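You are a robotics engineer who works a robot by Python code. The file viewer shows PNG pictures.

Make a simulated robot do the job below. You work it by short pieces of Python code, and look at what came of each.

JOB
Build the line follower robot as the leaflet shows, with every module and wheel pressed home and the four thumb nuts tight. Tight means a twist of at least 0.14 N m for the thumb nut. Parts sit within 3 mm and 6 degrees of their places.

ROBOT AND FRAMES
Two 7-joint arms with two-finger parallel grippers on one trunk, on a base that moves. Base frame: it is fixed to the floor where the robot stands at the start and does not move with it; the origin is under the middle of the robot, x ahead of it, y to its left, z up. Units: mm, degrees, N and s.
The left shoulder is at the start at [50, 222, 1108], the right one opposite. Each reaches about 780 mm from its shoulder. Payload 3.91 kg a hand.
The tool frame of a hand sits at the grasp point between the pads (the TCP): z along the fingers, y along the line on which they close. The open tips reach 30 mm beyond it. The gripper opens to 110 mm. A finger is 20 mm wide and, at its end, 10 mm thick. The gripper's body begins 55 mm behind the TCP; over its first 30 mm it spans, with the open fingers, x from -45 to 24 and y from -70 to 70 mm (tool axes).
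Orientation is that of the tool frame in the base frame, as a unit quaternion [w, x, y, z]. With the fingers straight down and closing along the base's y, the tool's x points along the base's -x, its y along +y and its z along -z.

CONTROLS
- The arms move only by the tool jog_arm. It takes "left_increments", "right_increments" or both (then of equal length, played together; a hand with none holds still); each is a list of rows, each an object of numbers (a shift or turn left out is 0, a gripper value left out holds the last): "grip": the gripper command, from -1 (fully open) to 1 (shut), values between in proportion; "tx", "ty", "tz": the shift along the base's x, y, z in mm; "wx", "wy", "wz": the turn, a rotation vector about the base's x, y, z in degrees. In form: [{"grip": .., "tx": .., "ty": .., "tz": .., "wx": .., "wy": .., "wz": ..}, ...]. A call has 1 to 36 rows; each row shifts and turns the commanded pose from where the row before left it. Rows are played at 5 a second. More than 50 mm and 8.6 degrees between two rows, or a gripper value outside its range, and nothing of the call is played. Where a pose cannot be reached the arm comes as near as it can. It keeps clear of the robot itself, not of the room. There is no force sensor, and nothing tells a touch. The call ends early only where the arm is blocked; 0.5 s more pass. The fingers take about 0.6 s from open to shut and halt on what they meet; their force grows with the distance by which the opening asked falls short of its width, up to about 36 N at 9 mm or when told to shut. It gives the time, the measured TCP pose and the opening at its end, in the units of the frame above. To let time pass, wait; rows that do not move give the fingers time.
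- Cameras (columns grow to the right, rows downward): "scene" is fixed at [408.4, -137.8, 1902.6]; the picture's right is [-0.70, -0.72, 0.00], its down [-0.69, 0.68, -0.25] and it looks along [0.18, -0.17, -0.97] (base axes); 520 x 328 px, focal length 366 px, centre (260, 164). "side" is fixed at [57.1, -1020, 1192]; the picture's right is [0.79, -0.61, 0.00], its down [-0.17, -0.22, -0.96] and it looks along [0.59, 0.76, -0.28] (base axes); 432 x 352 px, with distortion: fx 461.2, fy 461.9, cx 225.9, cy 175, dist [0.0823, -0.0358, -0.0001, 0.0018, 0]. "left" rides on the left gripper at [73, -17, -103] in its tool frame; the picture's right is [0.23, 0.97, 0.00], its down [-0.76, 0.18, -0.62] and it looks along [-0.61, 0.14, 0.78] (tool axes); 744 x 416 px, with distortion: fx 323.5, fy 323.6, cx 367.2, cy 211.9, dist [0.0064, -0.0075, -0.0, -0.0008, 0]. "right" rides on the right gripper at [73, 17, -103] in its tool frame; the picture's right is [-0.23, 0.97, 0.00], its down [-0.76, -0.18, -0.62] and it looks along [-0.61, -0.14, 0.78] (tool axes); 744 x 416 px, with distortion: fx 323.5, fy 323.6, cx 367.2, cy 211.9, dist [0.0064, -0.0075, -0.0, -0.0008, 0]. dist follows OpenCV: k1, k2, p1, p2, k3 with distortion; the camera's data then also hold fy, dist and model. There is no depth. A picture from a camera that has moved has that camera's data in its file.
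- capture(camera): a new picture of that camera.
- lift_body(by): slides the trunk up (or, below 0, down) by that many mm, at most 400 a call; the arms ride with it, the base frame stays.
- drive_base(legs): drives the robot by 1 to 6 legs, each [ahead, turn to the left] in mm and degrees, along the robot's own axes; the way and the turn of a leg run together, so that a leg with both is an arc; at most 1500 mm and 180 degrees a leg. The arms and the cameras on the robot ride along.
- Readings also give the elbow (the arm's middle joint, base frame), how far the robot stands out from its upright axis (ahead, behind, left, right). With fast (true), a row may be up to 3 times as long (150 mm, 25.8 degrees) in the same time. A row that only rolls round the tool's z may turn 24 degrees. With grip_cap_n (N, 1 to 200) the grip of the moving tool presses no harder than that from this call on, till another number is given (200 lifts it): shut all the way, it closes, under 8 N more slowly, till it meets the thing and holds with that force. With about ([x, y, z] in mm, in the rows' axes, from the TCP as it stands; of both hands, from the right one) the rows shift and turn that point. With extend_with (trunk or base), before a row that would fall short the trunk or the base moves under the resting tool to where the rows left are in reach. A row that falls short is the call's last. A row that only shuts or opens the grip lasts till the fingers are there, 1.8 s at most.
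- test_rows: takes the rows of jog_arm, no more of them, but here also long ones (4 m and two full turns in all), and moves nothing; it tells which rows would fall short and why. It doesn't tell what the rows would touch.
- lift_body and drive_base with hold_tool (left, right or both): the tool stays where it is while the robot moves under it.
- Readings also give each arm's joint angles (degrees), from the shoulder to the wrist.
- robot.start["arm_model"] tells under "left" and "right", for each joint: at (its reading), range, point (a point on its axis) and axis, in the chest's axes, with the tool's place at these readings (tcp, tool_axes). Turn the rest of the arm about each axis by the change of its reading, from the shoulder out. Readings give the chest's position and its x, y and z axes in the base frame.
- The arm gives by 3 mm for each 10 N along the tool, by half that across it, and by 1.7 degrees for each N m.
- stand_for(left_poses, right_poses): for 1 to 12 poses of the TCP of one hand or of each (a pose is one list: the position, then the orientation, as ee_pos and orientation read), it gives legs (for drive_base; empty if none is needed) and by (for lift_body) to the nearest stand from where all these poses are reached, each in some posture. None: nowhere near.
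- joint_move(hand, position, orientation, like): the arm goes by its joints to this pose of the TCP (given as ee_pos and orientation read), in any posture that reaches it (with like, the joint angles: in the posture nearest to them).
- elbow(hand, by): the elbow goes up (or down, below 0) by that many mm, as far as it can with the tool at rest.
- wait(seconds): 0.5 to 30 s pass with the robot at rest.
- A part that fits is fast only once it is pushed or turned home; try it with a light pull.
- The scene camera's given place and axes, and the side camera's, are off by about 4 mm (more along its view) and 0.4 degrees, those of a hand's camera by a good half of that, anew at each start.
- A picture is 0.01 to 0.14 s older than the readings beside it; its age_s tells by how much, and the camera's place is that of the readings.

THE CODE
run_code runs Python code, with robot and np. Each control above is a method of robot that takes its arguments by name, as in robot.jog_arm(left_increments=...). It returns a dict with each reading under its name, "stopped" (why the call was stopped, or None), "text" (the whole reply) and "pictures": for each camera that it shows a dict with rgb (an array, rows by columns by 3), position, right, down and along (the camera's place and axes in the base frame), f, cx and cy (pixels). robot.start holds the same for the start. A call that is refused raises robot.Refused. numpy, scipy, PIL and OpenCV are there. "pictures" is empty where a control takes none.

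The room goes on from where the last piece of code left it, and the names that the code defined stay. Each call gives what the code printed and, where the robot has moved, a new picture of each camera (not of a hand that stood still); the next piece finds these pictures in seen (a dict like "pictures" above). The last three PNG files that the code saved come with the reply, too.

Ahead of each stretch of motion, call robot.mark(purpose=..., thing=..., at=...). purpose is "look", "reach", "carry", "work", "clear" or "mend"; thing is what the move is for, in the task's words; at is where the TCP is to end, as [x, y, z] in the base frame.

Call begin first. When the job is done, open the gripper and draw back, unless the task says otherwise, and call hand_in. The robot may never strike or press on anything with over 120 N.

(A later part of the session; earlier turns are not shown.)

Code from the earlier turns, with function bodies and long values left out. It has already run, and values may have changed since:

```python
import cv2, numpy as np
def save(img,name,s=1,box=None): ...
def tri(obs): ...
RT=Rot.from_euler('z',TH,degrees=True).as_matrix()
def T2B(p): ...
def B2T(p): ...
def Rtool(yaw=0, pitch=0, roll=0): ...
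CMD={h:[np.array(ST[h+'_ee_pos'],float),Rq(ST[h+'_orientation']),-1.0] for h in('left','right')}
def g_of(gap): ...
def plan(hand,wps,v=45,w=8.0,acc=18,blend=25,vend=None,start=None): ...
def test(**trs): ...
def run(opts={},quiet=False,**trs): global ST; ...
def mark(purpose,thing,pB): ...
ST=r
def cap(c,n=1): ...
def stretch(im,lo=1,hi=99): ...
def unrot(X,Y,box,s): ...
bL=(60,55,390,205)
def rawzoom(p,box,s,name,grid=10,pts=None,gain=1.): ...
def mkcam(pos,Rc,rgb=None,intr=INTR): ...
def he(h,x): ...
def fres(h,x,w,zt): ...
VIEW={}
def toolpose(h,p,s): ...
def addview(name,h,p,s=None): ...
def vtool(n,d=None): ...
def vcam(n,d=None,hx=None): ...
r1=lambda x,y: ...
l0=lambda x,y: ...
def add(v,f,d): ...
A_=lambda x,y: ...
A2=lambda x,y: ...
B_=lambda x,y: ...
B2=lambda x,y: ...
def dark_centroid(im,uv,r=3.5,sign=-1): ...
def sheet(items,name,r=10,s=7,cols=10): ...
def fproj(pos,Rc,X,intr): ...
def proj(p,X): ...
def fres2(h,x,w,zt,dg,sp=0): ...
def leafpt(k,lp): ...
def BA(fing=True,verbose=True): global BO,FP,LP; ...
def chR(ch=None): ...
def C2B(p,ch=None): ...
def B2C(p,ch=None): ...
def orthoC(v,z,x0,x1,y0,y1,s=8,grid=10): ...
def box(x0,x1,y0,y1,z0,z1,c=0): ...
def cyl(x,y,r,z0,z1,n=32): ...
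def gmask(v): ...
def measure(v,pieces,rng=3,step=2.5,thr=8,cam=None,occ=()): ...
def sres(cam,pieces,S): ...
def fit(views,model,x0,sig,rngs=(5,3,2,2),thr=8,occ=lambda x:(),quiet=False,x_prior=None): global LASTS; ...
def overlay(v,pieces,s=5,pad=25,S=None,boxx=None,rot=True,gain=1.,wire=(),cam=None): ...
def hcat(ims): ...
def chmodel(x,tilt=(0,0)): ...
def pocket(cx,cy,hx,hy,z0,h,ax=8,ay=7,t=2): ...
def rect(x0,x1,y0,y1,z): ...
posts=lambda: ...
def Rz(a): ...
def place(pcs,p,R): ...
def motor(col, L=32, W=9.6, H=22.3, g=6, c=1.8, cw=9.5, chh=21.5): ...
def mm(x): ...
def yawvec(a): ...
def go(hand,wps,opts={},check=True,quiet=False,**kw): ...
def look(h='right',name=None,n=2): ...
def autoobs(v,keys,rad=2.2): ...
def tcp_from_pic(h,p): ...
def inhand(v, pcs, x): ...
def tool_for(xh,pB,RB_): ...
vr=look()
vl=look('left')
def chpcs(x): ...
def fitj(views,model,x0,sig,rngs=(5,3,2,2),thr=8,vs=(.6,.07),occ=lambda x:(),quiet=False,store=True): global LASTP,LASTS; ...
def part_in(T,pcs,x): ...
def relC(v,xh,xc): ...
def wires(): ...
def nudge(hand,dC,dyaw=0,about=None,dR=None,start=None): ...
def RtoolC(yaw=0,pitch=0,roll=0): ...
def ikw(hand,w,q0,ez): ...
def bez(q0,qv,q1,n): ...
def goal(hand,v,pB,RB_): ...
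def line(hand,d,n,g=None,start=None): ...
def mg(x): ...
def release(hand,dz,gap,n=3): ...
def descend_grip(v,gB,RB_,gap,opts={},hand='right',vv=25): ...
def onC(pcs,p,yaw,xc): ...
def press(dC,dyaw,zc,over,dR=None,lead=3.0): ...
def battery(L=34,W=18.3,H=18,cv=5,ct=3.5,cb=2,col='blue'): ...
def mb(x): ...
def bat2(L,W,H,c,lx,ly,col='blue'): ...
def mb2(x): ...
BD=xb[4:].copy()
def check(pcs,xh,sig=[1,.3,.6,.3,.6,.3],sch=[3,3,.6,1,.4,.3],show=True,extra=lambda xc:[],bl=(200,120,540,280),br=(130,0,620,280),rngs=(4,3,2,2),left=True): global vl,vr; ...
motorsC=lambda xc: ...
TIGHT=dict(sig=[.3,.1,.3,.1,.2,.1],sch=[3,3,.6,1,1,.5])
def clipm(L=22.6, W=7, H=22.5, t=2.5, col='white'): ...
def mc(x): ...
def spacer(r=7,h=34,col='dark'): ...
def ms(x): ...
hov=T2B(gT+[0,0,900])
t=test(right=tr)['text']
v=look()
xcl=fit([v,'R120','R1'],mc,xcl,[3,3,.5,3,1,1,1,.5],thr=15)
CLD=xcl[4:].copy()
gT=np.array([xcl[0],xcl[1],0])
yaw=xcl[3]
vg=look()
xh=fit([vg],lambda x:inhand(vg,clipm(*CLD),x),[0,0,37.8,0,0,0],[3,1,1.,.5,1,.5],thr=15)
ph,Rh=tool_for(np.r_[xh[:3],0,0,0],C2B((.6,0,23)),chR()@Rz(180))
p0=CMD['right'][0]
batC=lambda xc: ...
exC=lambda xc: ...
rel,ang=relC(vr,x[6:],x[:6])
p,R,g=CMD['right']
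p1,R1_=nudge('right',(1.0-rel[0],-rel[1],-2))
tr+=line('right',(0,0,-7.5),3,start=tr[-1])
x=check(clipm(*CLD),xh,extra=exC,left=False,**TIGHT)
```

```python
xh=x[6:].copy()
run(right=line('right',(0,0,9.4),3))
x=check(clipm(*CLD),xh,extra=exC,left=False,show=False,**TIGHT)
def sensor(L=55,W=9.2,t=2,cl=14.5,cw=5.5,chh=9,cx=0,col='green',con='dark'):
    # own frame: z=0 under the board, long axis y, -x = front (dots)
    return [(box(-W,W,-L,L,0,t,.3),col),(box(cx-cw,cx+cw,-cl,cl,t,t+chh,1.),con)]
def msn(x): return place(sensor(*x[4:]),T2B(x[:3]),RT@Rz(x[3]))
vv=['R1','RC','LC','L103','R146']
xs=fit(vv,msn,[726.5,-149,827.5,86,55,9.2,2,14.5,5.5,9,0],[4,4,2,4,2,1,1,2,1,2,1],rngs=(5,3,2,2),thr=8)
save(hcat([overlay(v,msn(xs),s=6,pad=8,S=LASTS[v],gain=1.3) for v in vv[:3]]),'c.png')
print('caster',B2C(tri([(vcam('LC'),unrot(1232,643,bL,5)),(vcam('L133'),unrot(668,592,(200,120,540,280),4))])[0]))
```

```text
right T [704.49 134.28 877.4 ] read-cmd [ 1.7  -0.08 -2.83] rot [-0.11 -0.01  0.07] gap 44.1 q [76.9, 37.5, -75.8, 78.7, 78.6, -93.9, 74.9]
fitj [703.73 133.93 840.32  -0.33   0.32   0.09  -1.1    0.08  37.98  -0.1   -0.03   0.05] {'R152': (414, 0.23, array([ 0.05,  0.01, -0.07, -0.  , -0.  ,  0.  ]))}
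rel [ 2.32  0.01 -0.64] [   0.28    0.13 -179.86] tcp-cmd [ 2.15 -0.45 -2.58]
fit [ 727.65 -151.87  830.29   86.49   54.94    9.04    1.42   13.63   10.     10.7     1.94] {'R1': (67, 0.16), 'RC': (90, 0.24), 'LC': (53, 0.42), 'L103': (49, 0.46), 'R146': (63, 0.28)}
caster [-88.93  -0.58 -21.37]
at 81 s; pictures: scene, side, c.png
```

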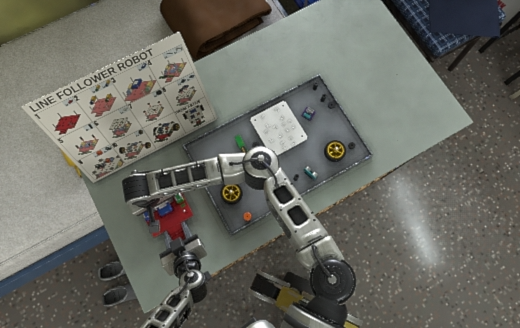

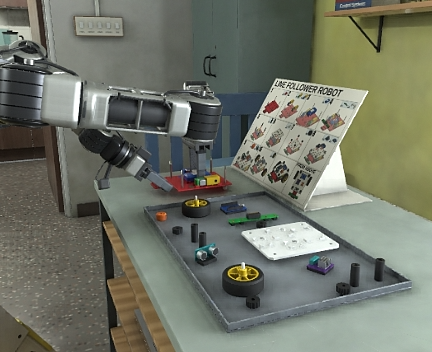

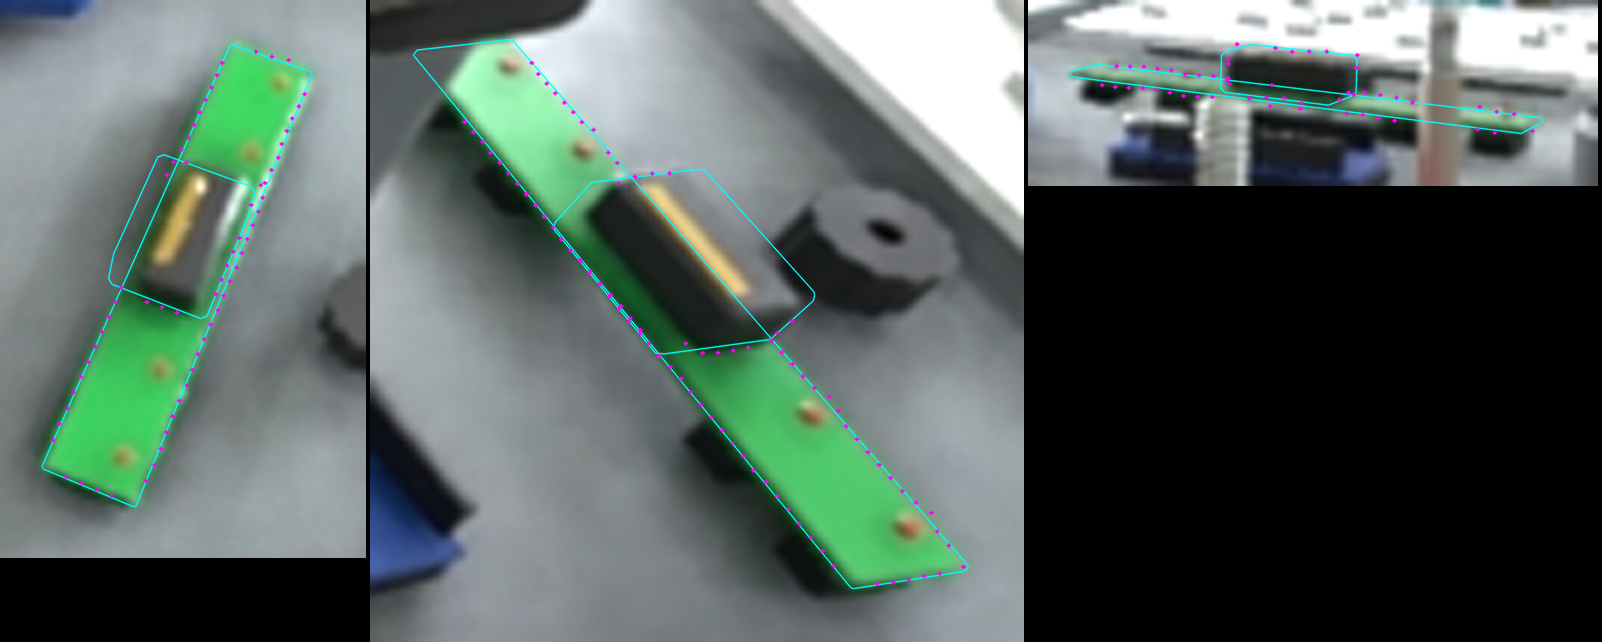

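```python
CH=np.array([704.4,134.1,840.3,-0.3])
POST={'FL':(-56.9,50),'FR':(-56.9,-50),'RL':(59.3,50),'RR':(59.3,-50)}
SD=[55,9.1,1.5,13.6,5.5,10.5,0]
xs=fit(['R1','RC','LC','L103','R146'],msn,[*xs[:4],*SD],[4,4,2,4,2,1,1,2,.3,1,.3],rngs=(2,2));SD=xs[4:].copy()
yaw=xs[3]+90;gT=np.array([xs[0],xs[1],0]);hov=T2B(gT+[0,0,900]);p0=CMD['right'][0]
trR=release('right',-2.2,52,2)
trR+=plan('right',[(p0+[0,0,62],None,None),(T2B((715,0,945)),Rtool(85),g_of(40)),(hov+[0,0,35],Rtool(yaw),g_of(26)),(hov,Rtool(yaw))],start=trR[-1],blend=28,w=8.4)
RLp=RtoolC(-70,68);pLp=C2B((*POST['FL'],32))-21*RLp[:,2];pLpre=pLp-32*RLp[:,2]
pl0,Rl0,_=CMD['left']
trL=[(pl0,Rl0,1.0)]*5+[(pl0,Rl0,g_of(58))]*2
trL+=plan('left',[(pl0-35*Rl0[:,2]+[0,0,10],None,None),(T2B((575,222,900)),RtoolC(-38,58),g_of(40)),(pLpre,RLp,g_of(24))],start=trL[-1],blend=22,v=38,w=7)
print(len(trR),len(trL),B2T(pLp),test(right=trR,left=trL)['text'])
RRs=RtoolC(90);pRs=C2B((-105.6,0,33))
a=trR+plan('right',[(hov+[0,0,45],None),(pRs+[0,0,70],RRs),(pRs-[0,0,9],RRs)],start=trR[-1]);b=trL+plan('left',[(pLp,RLp)],start=trL[-1])
print(test(right=a,left=b)['text'])
for t in trL[6:]: print(B2T(t[0]+30*t[1][:,2]).round(),round((t[0]+t[1]@[73,-17,-103])[2]),end=' ')
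```

```text
fit [ 728.24 -151.89  830.29   86.48   55.41    9.04    1.43   14.98    5.47   10.47    0.29] {'R1': (64, 0.11), 'RC': (86, 0.24), 'LC': (55, 0.51), 'L103': (50, 0.52), 'R146': (59, 0.25)}
28 20 [641.2  202.73 880.17] every row is in reach
every row is in reach
[624. 134. 834.] 863 [616. 134. 844.] 873 [598. 138. 866.] 894 [597. 151. 871.] 895 [597. 164. 874.] 895 [597. 177. 877.] 894 [596. 189. 880.] 893 [596. 202. 883.] 893 [602. 206. 884.] 888 [612. 205. 883.] 882 [621. 204. 882.] 876 [630. 204. 882.] 870 [638. 204. 881.] 865 [641. 204. 881.] 863
at 81 s; pictures: scene, side
```

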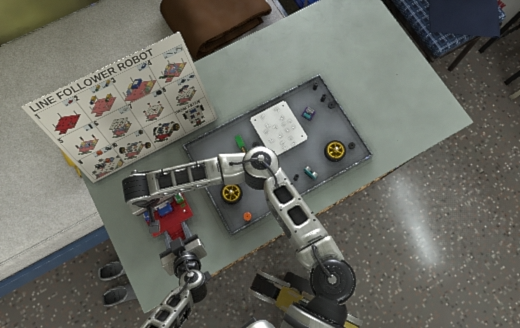

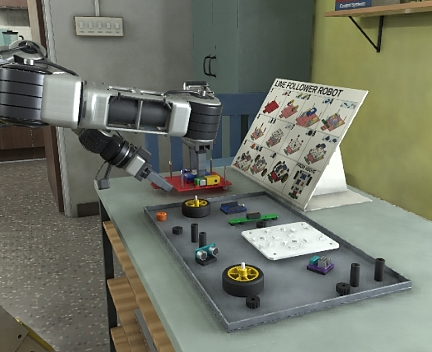

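```python
mark('reach','line sensor',T2B(gT+[0,0,863.3]))
run(right=trR,left=trL)
v=look();vl=look('left')
def sensor2(*a,**k): return place(sensor(*a,**k),np.zeros(3),Rz(90))
xs=fit([v,'R1','RC','R146','LC'],msn,xs,[3,3,1,3,1,.5,.3,1,1,1,1],rngs=(4,3,2,2))
save(overlay(v,msn(xs),s=5,pad=30,S=LASTS[v]),'a.png')
posts=lambda xc,ks=POST:[onC([(cyl(*POST[k],2.45,0,46),None)],(0,0,0),0,xc)[0] for k in ks]
x=fitj([vl],lambda x,T:chpcs(x[:6])+exC(x[:6]),np.r_[CH,0,0],[3,3,.6,1,.2,.2])
save(overlay(vl,LASTP[vl]+posts(x),s=4,boxx=(150,40,520,240),gain=1.3,S=LASTS[vl]),'b.png')
```

```text
right T [ 727.89 -151.95  899.5 ] read-cmd [-0.35 -0.06 -0.5 ] rot [ 0.13 -0.1   0.17] gap 26.1 q [70.5, 84.6, -71.8, 98.7, 88.0, -89.0, -127.6]
left T [631.32 231.49 893.6 ] read-cmd [0.12 0.83 1.45] rot [0.11 0.21 0.17] gap 24.3 q [84.6, 3.2, -116.7, 43.1, 2.5, 62.0, 76.1]
fit [ 727.78 -151.19  830.89   86.59   55.28    9.14    1.22   15.13    5.43   10.11    0.31] {'R154': (151, 0.05), 'R1': (72, 0.57), 'RC': (85, 0.24), 'R146': (60, 0.24), 'LC': (55, 0.63)}
fitj [704.18 133.87 840.65  -0.76  -0.01  -0.  ] {'L155': (292, 0.25, array([ 0.01,  0.01, -0.35,  0.01,  0.  ,  0.  ]))}
at 87 s; pictures: scene, right, left, side, a.png, b.png
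```

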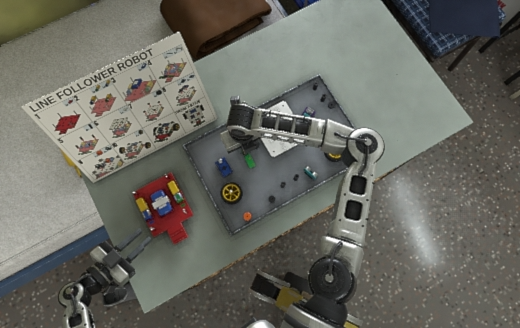

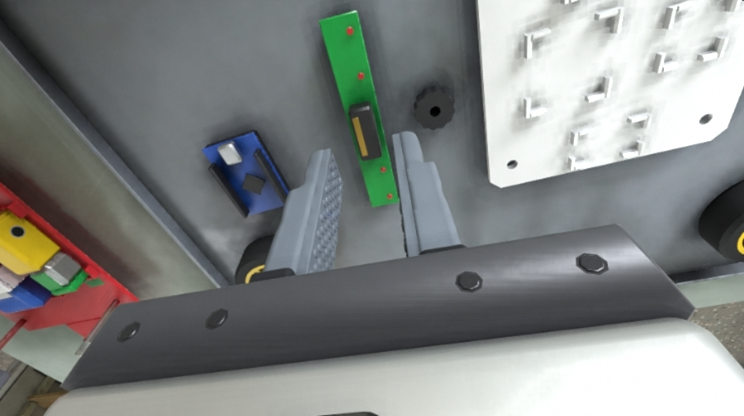

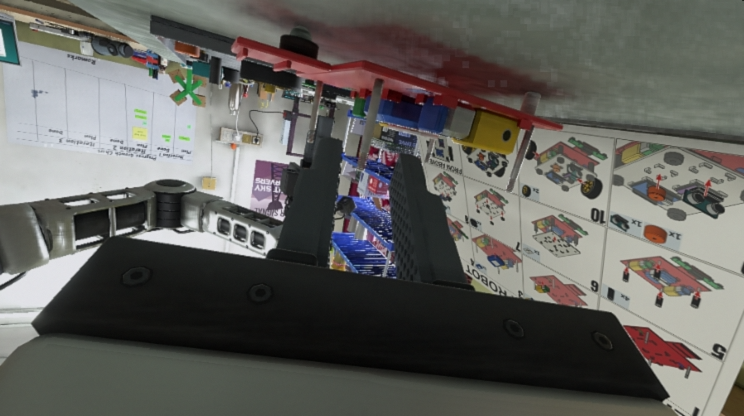

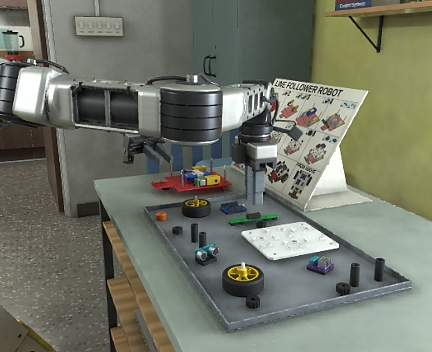

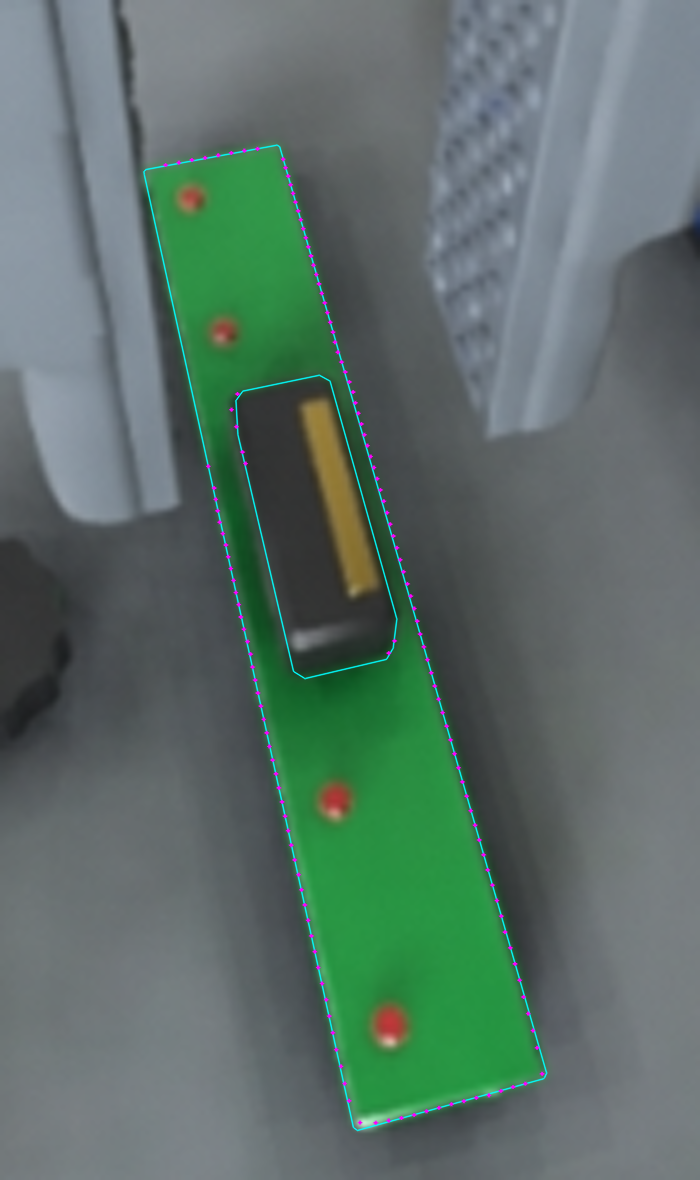

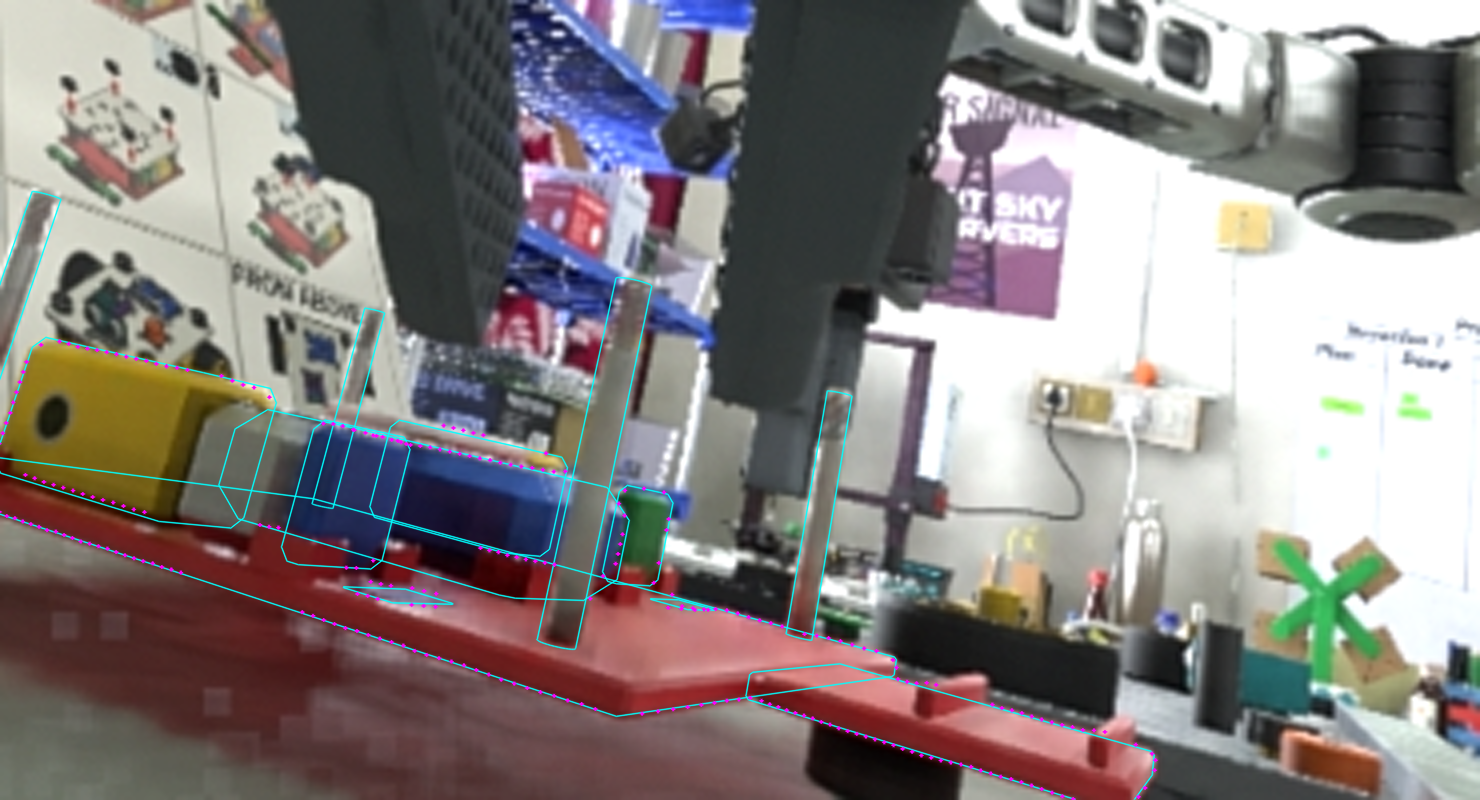

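```python
CH=x[:4].copy();SD=xs[4:].copy();SD[6]=0;VSEN=v;VLP=vl
RLp=RtoolC(-70,68);pLp=C2B((POST['FL'][0]-.15,50,32))-21*RLp[:,2]
pgl,Rgl=goal('left',vl,pLp,RLp)
trL=plan('left',[(pgl,Rgl,g_of(18))],v=15,acc=8)
yaw=xs[3]+90;gT=np.array([xs[0],xs[1],0]);P,R=vtool(v);pg=T2B(gT+[0,0,863.6])-(P-CMD['right'][0])*[1,1,.7]
trR=plan('right',[(pg,Rtool(yaw),g_of(24))],v=25,acc=12)
n=max(len(trL),len(trR));trL+=[trL[-1]]*(n-len(trL))+[(pgl,Rgl,1.0)];trR+=[trR[-1]]*(n-len(trR))+[(pg,Rtool(yaw),1.0)]
run(left=trL,right=trR)
vg=look();vl=look('left')
SD2=dict(con=None)
xh=fit([vg],lambda x:inhand(vg,sensor2(*SD,con=None),x),[0,0,33,0,0,0],[3,1,1.,.5,1,.5])
save(overlay(vg,inhand(vg,sensor2(*SD),xh),s=4,pad=30,S=LASTS[vg]),'a.png')
x=fitj([vl],lambda x,T:chpcs(x[:6])+exC(x[:6]),np.r_[CH,0,0],[3,3,.6,2,.5,.5])
save(overlay(vl,LASTP[vl]+posts(x),s=4,boxx=(150,40,520,240),gain=1.3,S=LASTS[vl]),'b.png')
```

```text
left T [642.15 201.25 878.  ] read-cmd [ 0.38 -0.79 -2.27] rot [0.04 0.11 0.17] gap 3.9 q [82.1, -1.5, -116.1, 39.2, 2.1, 61.0, 75.7]
right T [ 728.51 -151.17  863.3 ] read-cmd [ 0.61  0.33 -0.27] rot [ 0.01 -0.11  0.05] gap 10.8 q [66.5, 83.7, -74.0, 97.8, 86.5, -83.0, -127.5]
fit [-1.25  0.08 33.33  0.01 -0.62 -0.06] {'R156': (99, 0.05)}
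fitj [704.96 133.65 839.94  -0.82  -0.18  -0.09] {'L157': (320, 0.25, array([-0.03,  0.02,  0.71, -0.01, -0.01, -0.  ]))}
at 88 s; pictures: scene, right, left, side, a.png, b.png
```

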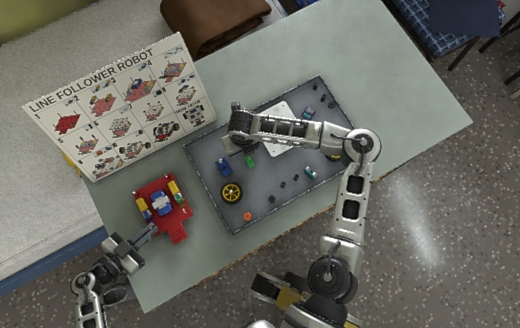

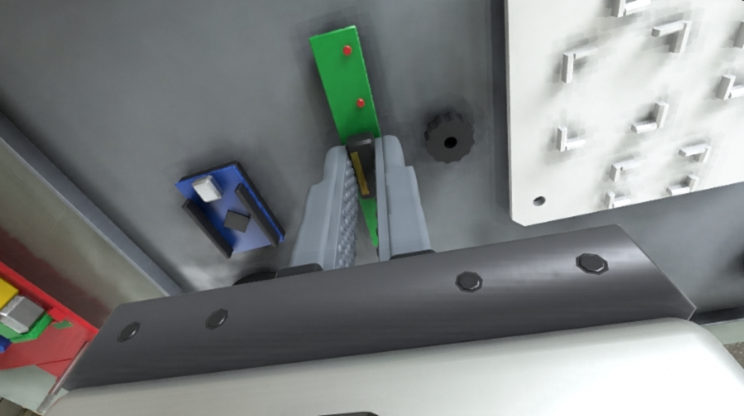

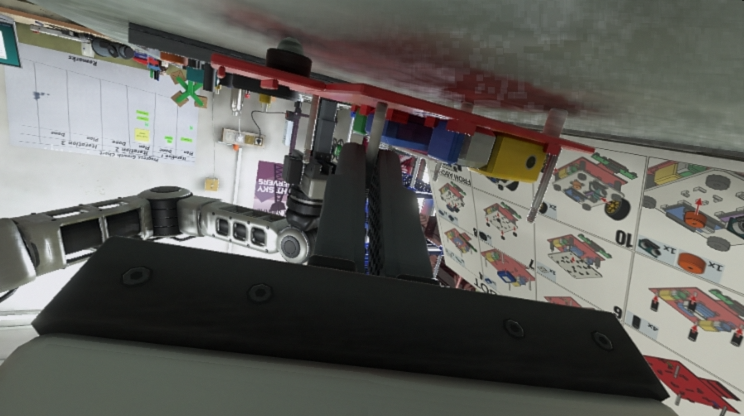

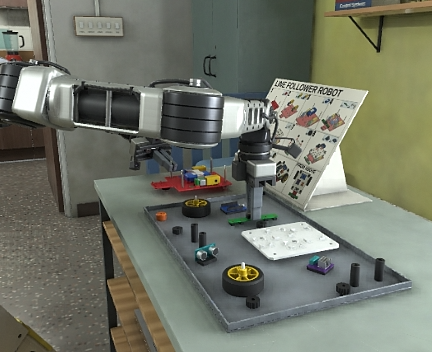

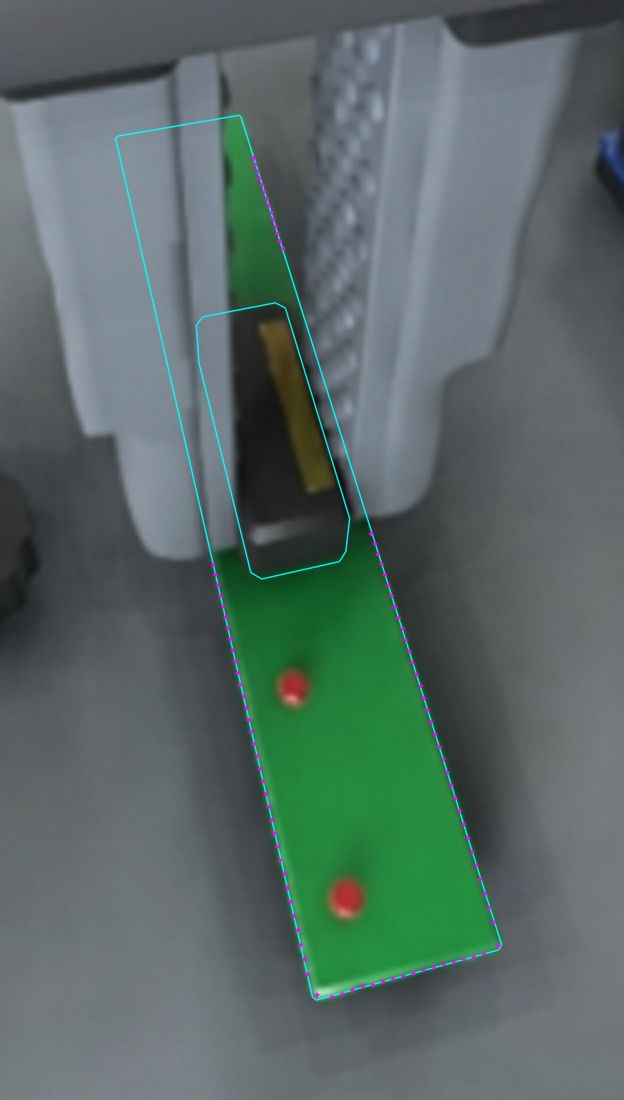

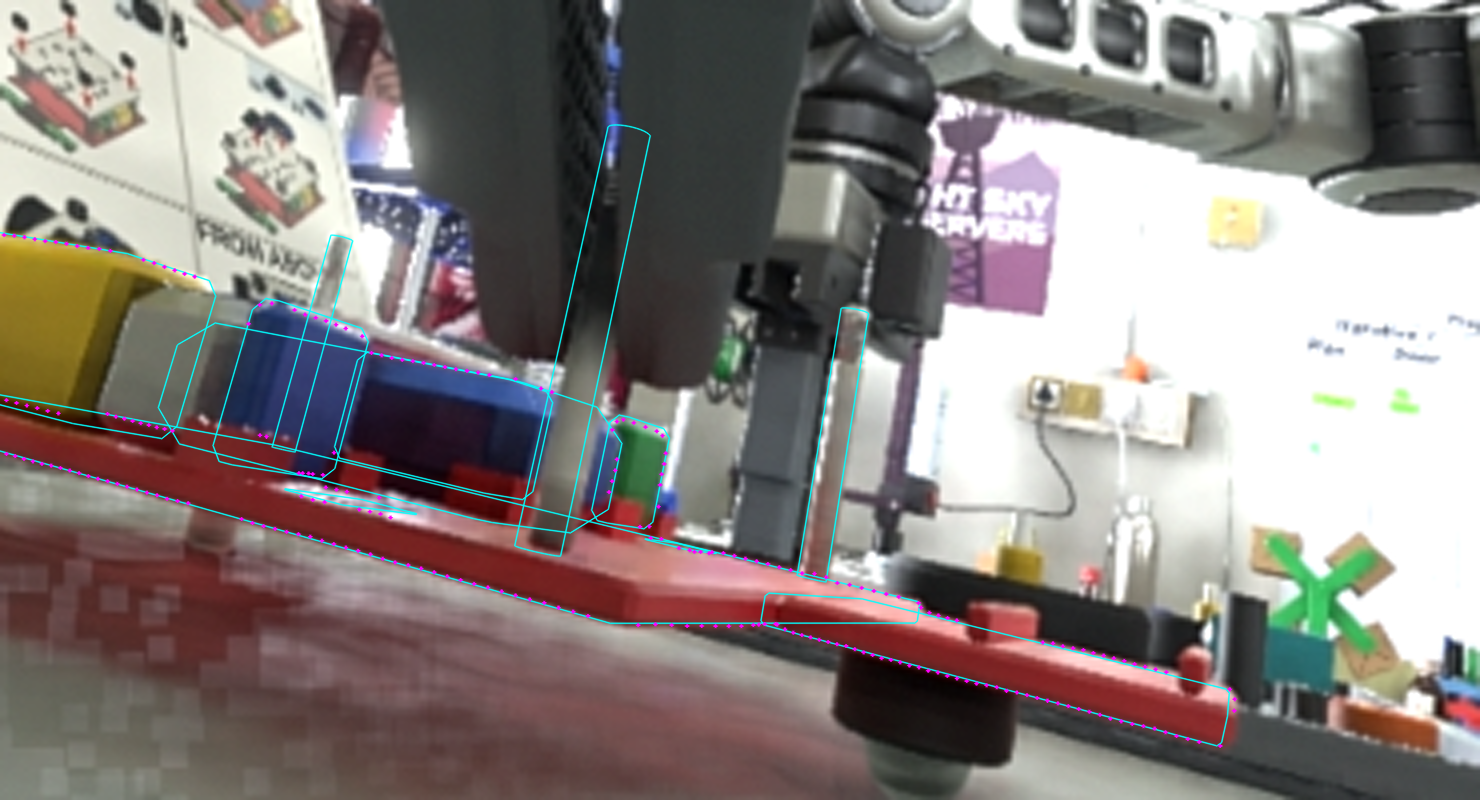

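```python
CH=np.array([x[0],x[1],840.3,x[3]])
ph,Rh=tool_for(np.r_[xh[:3],0,0,0],C2B((-105.6,0,11)),chR()@Rz(-90));print(B2T(ph))
p0=CMD['right'][0]
mark('carry','line sensor',ph-[0,0,11])
go('right',[(p0+[0,0,58],None),(T2B((605,15,925)),Rh),(ph+[0,0,32],Rh),(ph,Rh)],blend=20,vend=10)
x=check(sensor2(*SD,col='greenred',con=None),xh,extra=exC,bl=(150,20,420,160))
```

```text
[599.44 133.91 884.63]
right T [600.86 134.8  884.2 ] read-cmd [ 1.42  0.89 -0.43] rot [0.23 0.11 0.41] gap 10.8 q [78.1, 40.6, -79.7, 102.5, 81.7, -94.2, 6.5]
fitj [704.64 134.22 840.22  -0.31  -0.16  -0.09  -1.34  -0.02  33.22   0.    -1.33  -0.37] {'R158': (695, 0.23, array([-0.13, -0.23, -0.79, -0.01, -0.05, -0.05])), 'L159': (330, 0.28, array([0.14, 0.21, 0.95, 0.  , 0.07, 0.04]))}
rel [-103.99    1.9    10.35] [ -0.08   1.65 -89.77] tcp-cmd [ 1.17  1.38 -1.03]
at 93 s; pictures: scene, right, side, a.png, b.png
```

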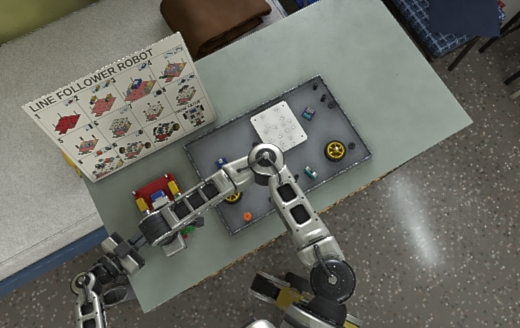

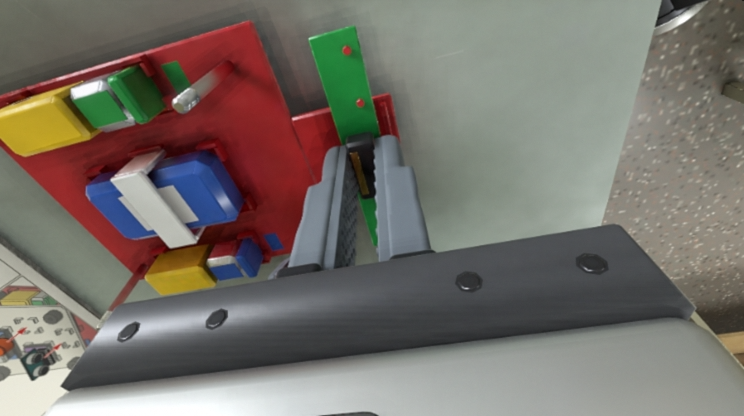

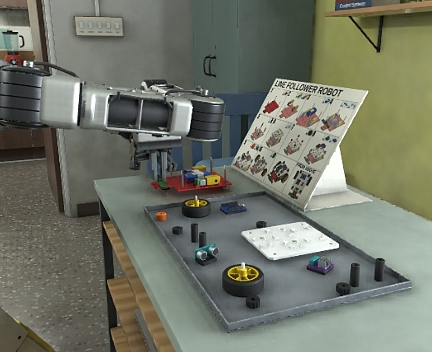

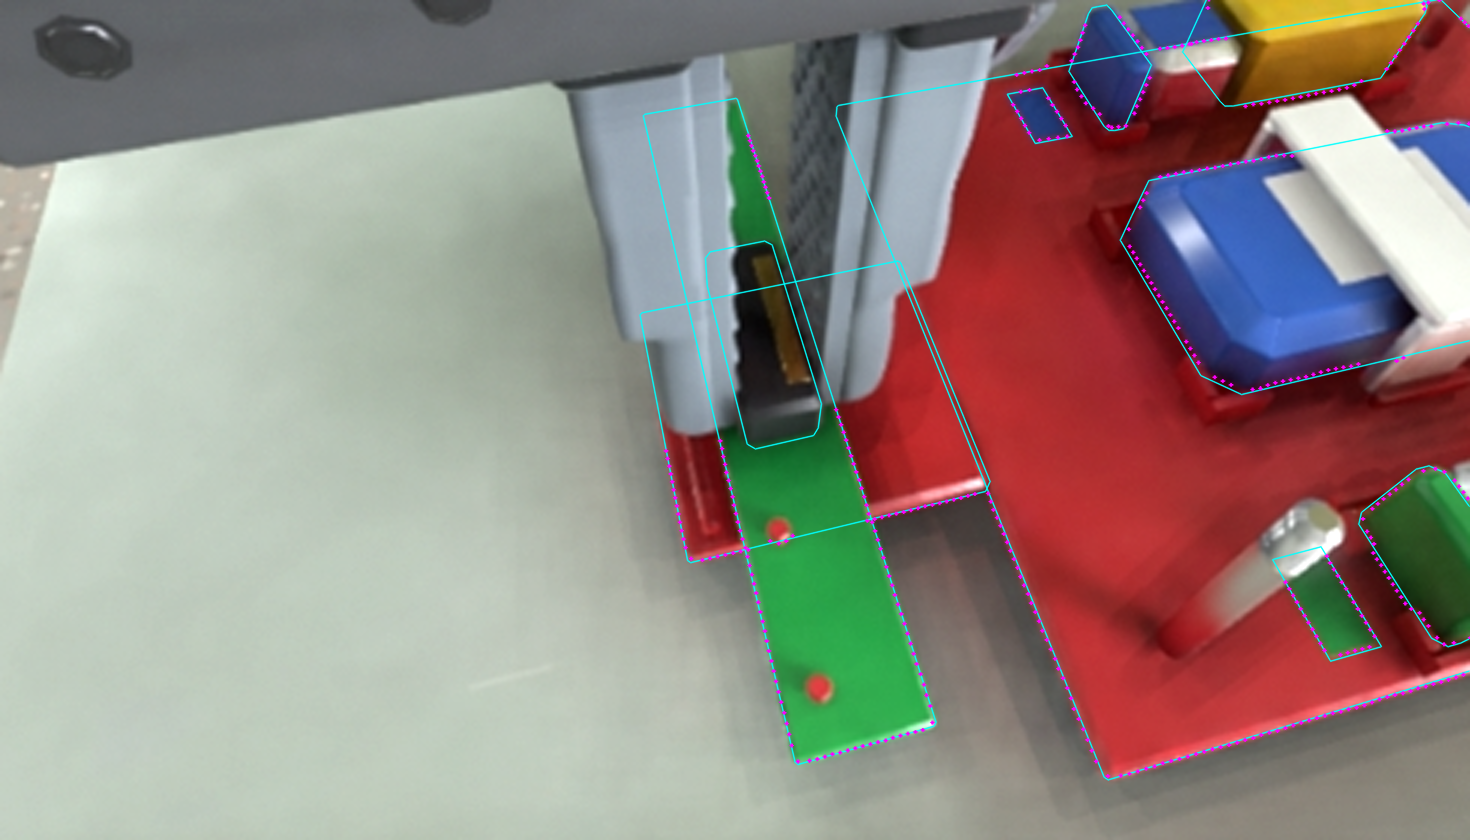

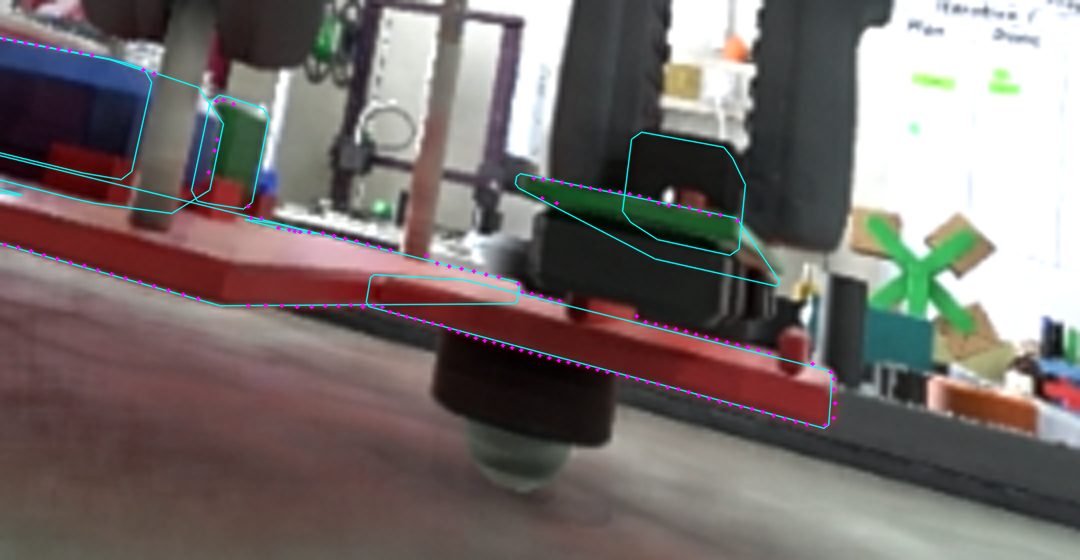

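```python
def f_(x,T):
    sd_=SD.copy();sd_[2]=x[12];return chpcs(x[:6])+part_in(T[vr],sensor2(*sd_,col='green',con=None),x[6:12])
x2=fitj([vr,vl],f_,np.r_[CH,0,0,xh+[0,0,.6,0,0,0],2.0],[3,3,.6,1,.3,.3,1,.2,.8,.2,.4,.2,.6],rngs=(3,2,2))
print(relC(vr,x2[6:12],x2[:6]))
ribs=lambda xc:onC([(box(a,a+2,-21,21,0,3),None) for a in(-117.3,-96)],(0,0,0),0,xc)
save(overlay(vl,LASTP[vl]+ribs(x2),s=10,boxx=(200,35,340,125),gain=1.6,S=LASTS[vl]),'a.png')
save(np.rot90(cv2.resize(np.clip(VIEW[vl]['rgb'][35:125,200:340]*2.2,0,255).astype(np.uint8),None,fx=10,fy=10,interpolation=cv2.INTER_CUBIC),2).copy(),'b.png')
save(overlay(vr,LASTP[vr]+ribs(x2),s=9,boxx=(280,70,420,170),gain=1.6),'c.png')
```

```text
fitj [704.48 134.31 840.17  -0.3   -0.18  -0.17  -1.26  -0.03  33.     0.02  -0.9   -0.26   1.09] {'R158': (409, 0.07, array([-0.21, -0.19, -0.61, -0.  , -0.01, -0.03])), 'L159': (250, 0.25, array([0.22, 0.16, 0.81, 0.  , 0.02, 0.02]))}
(array([-103.91,    1.78,   10.93]), array([ -0.18,   1.23, -89.88]))
at 93 s; pictures: a.png, b.png, c.png
```

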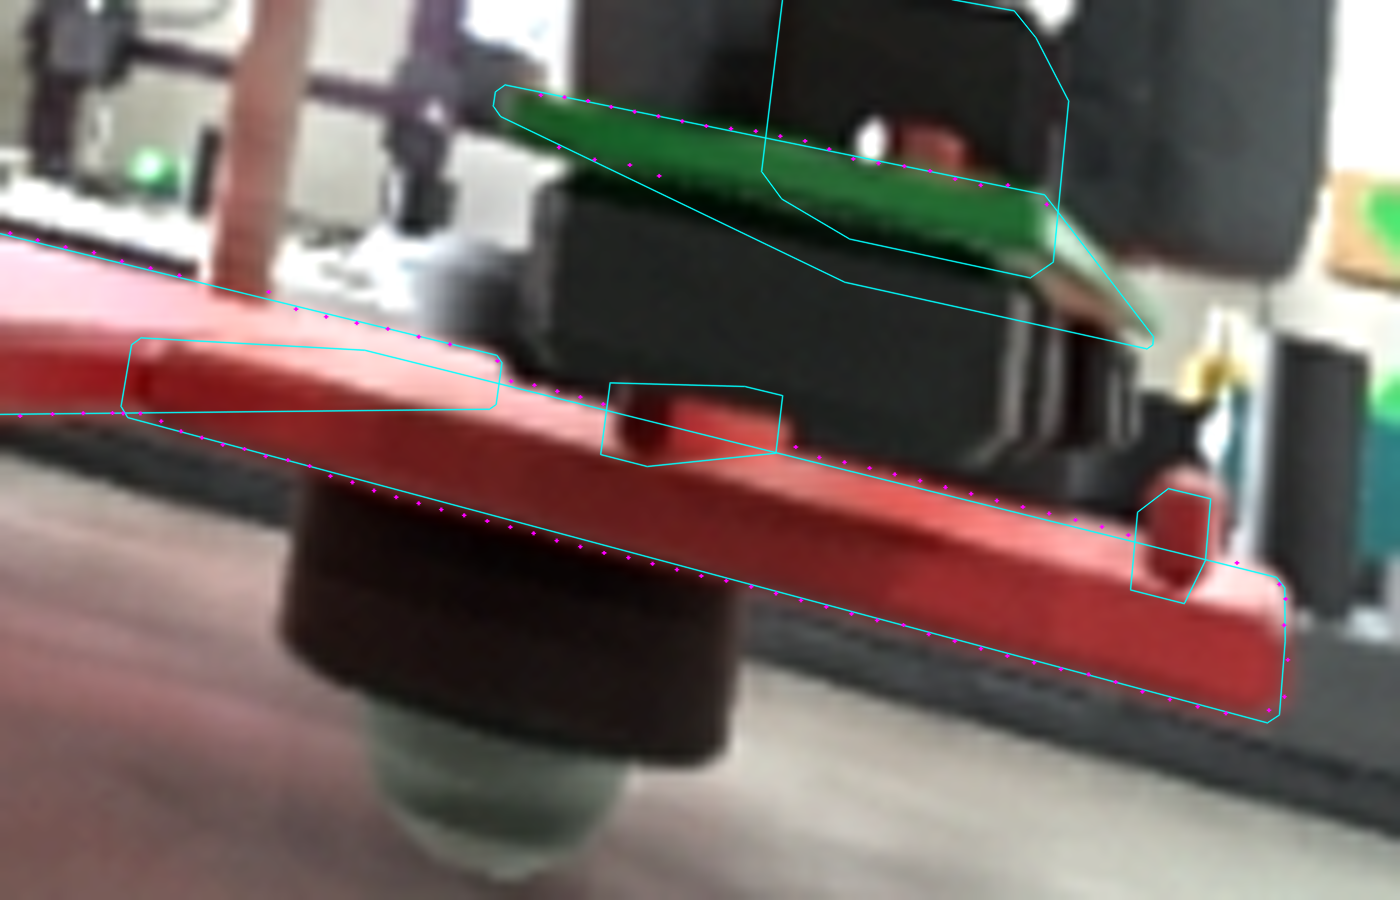

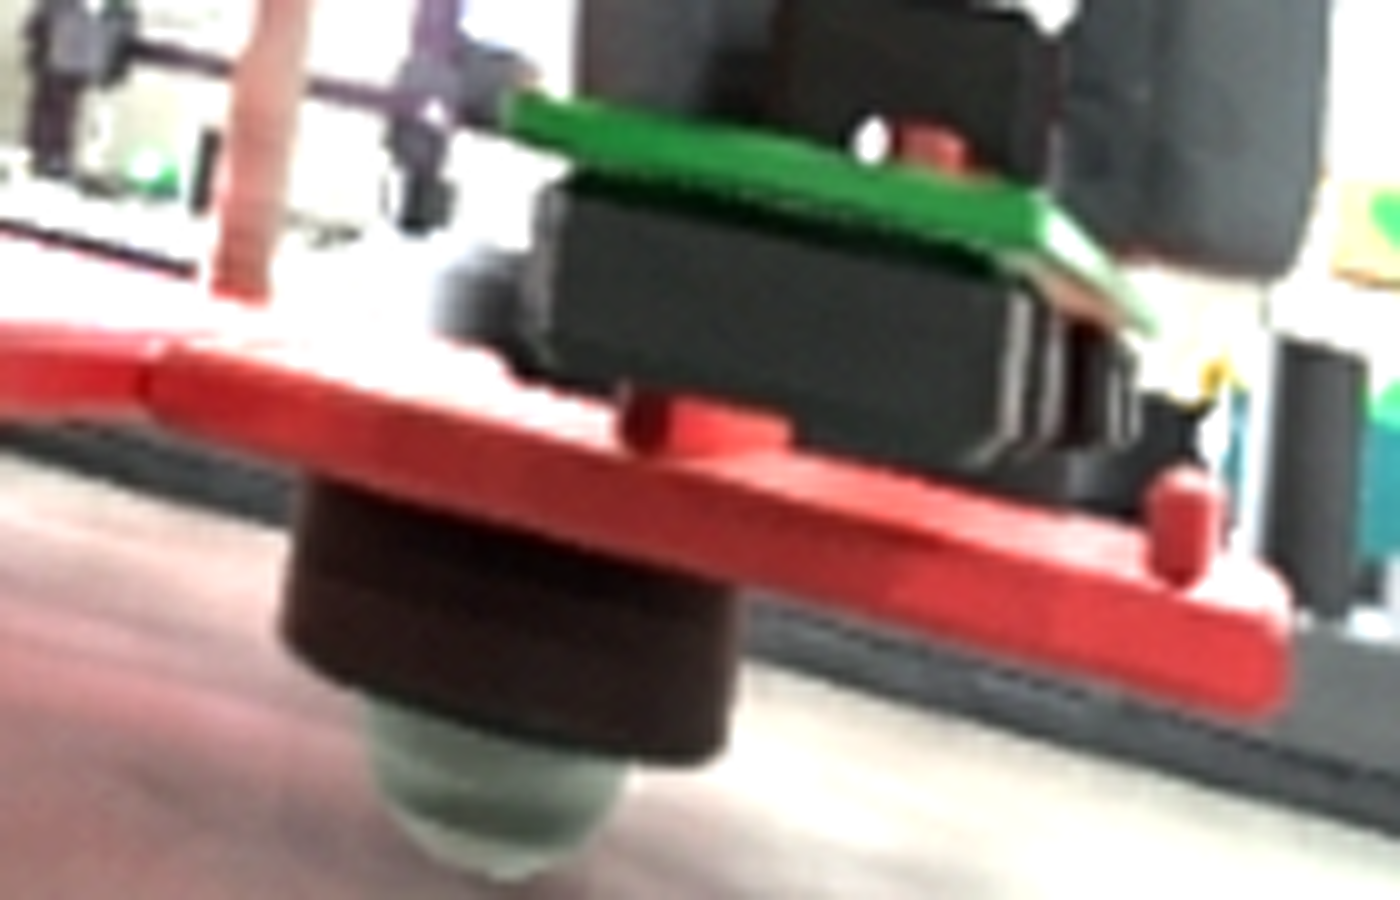

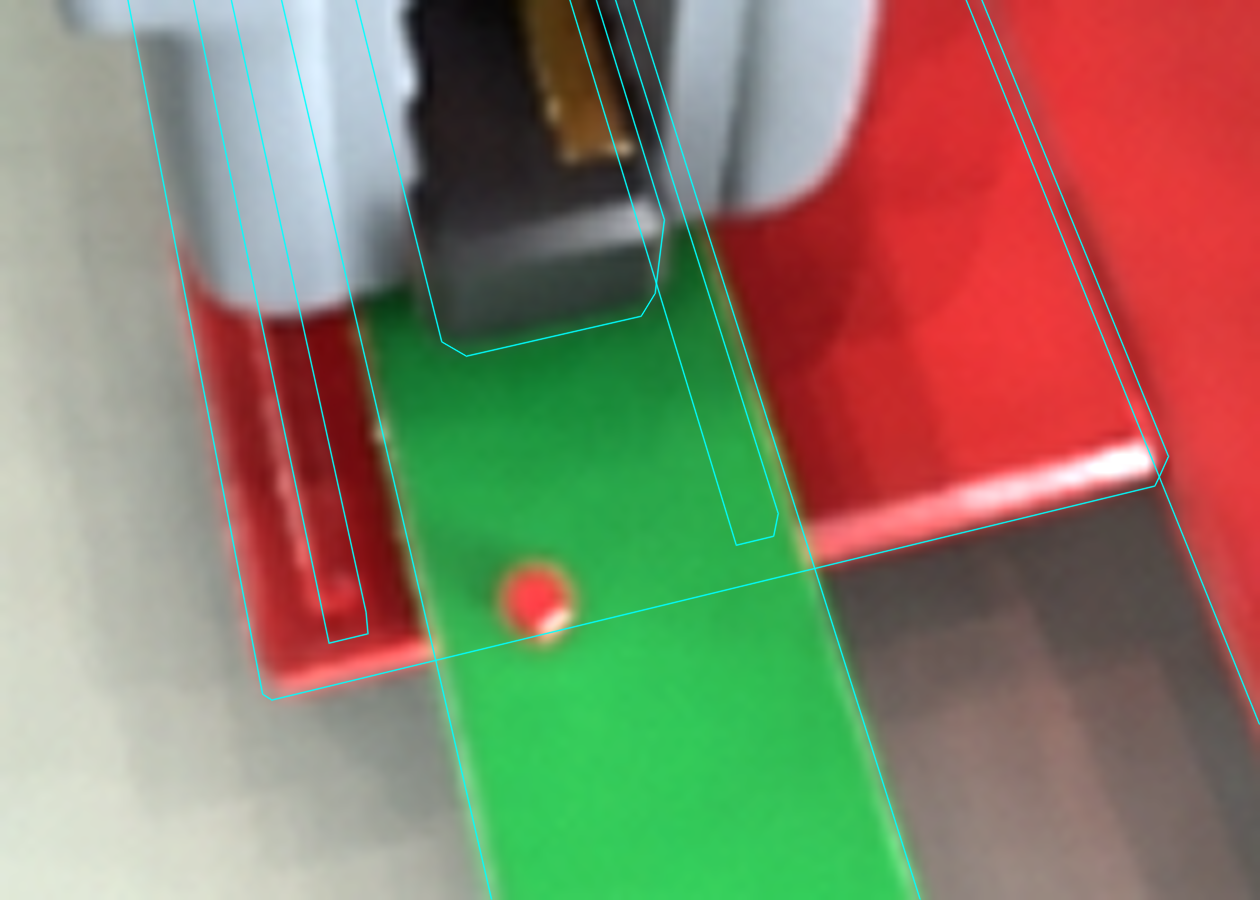

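```python
xh=x2[6:12].copy();SD[2]=1.1
mark('work','line sensor',CMD['right'][0]+[0,0,-10])
press((-2.0,-1.8),0,10.2,5.5,dR=(-.5,0,-.1),lead=1.5)
x=check(sensor2(*SD,col='green',con=None),xh,bl=(150,20,420,160),**TIGHT)
save(overlay(vl,LASTP[vl][4:5],s=8,boxx=(180,30,360,130),gain=1.8),'b.png')
```

```text
right T [598.41 133.12 873.8 ] read-cmd [0.99 0.69 4.87] rot [ 0.15 -0.46 -0.06] gap 10.8 q [77.1, 40.5, -80.3, 102.8, 80.4, -93.7, 7.3]
fitj [704.34 133.79 840.02  -0.27  -0.03  -0.33  -1.24  -0.06  33.11   0.02  -0.73  -0.26] {'R160': (380, 0.09, array([-0.12,  0.02, -0.27, -0.01, -0.03,  0.02])), 'L161': (224, 0.24, array([ 0.15, -0.03,  0.6 , -0.  ,  0.04, -0.02]))}
rel [-105.67   -0.15    1.42] [  0.15   0.43 -90.41] tcp-cmd [0.9  0.66 5.01]
at 94 s; pictures: scene, right, side, a.png, b.png
```

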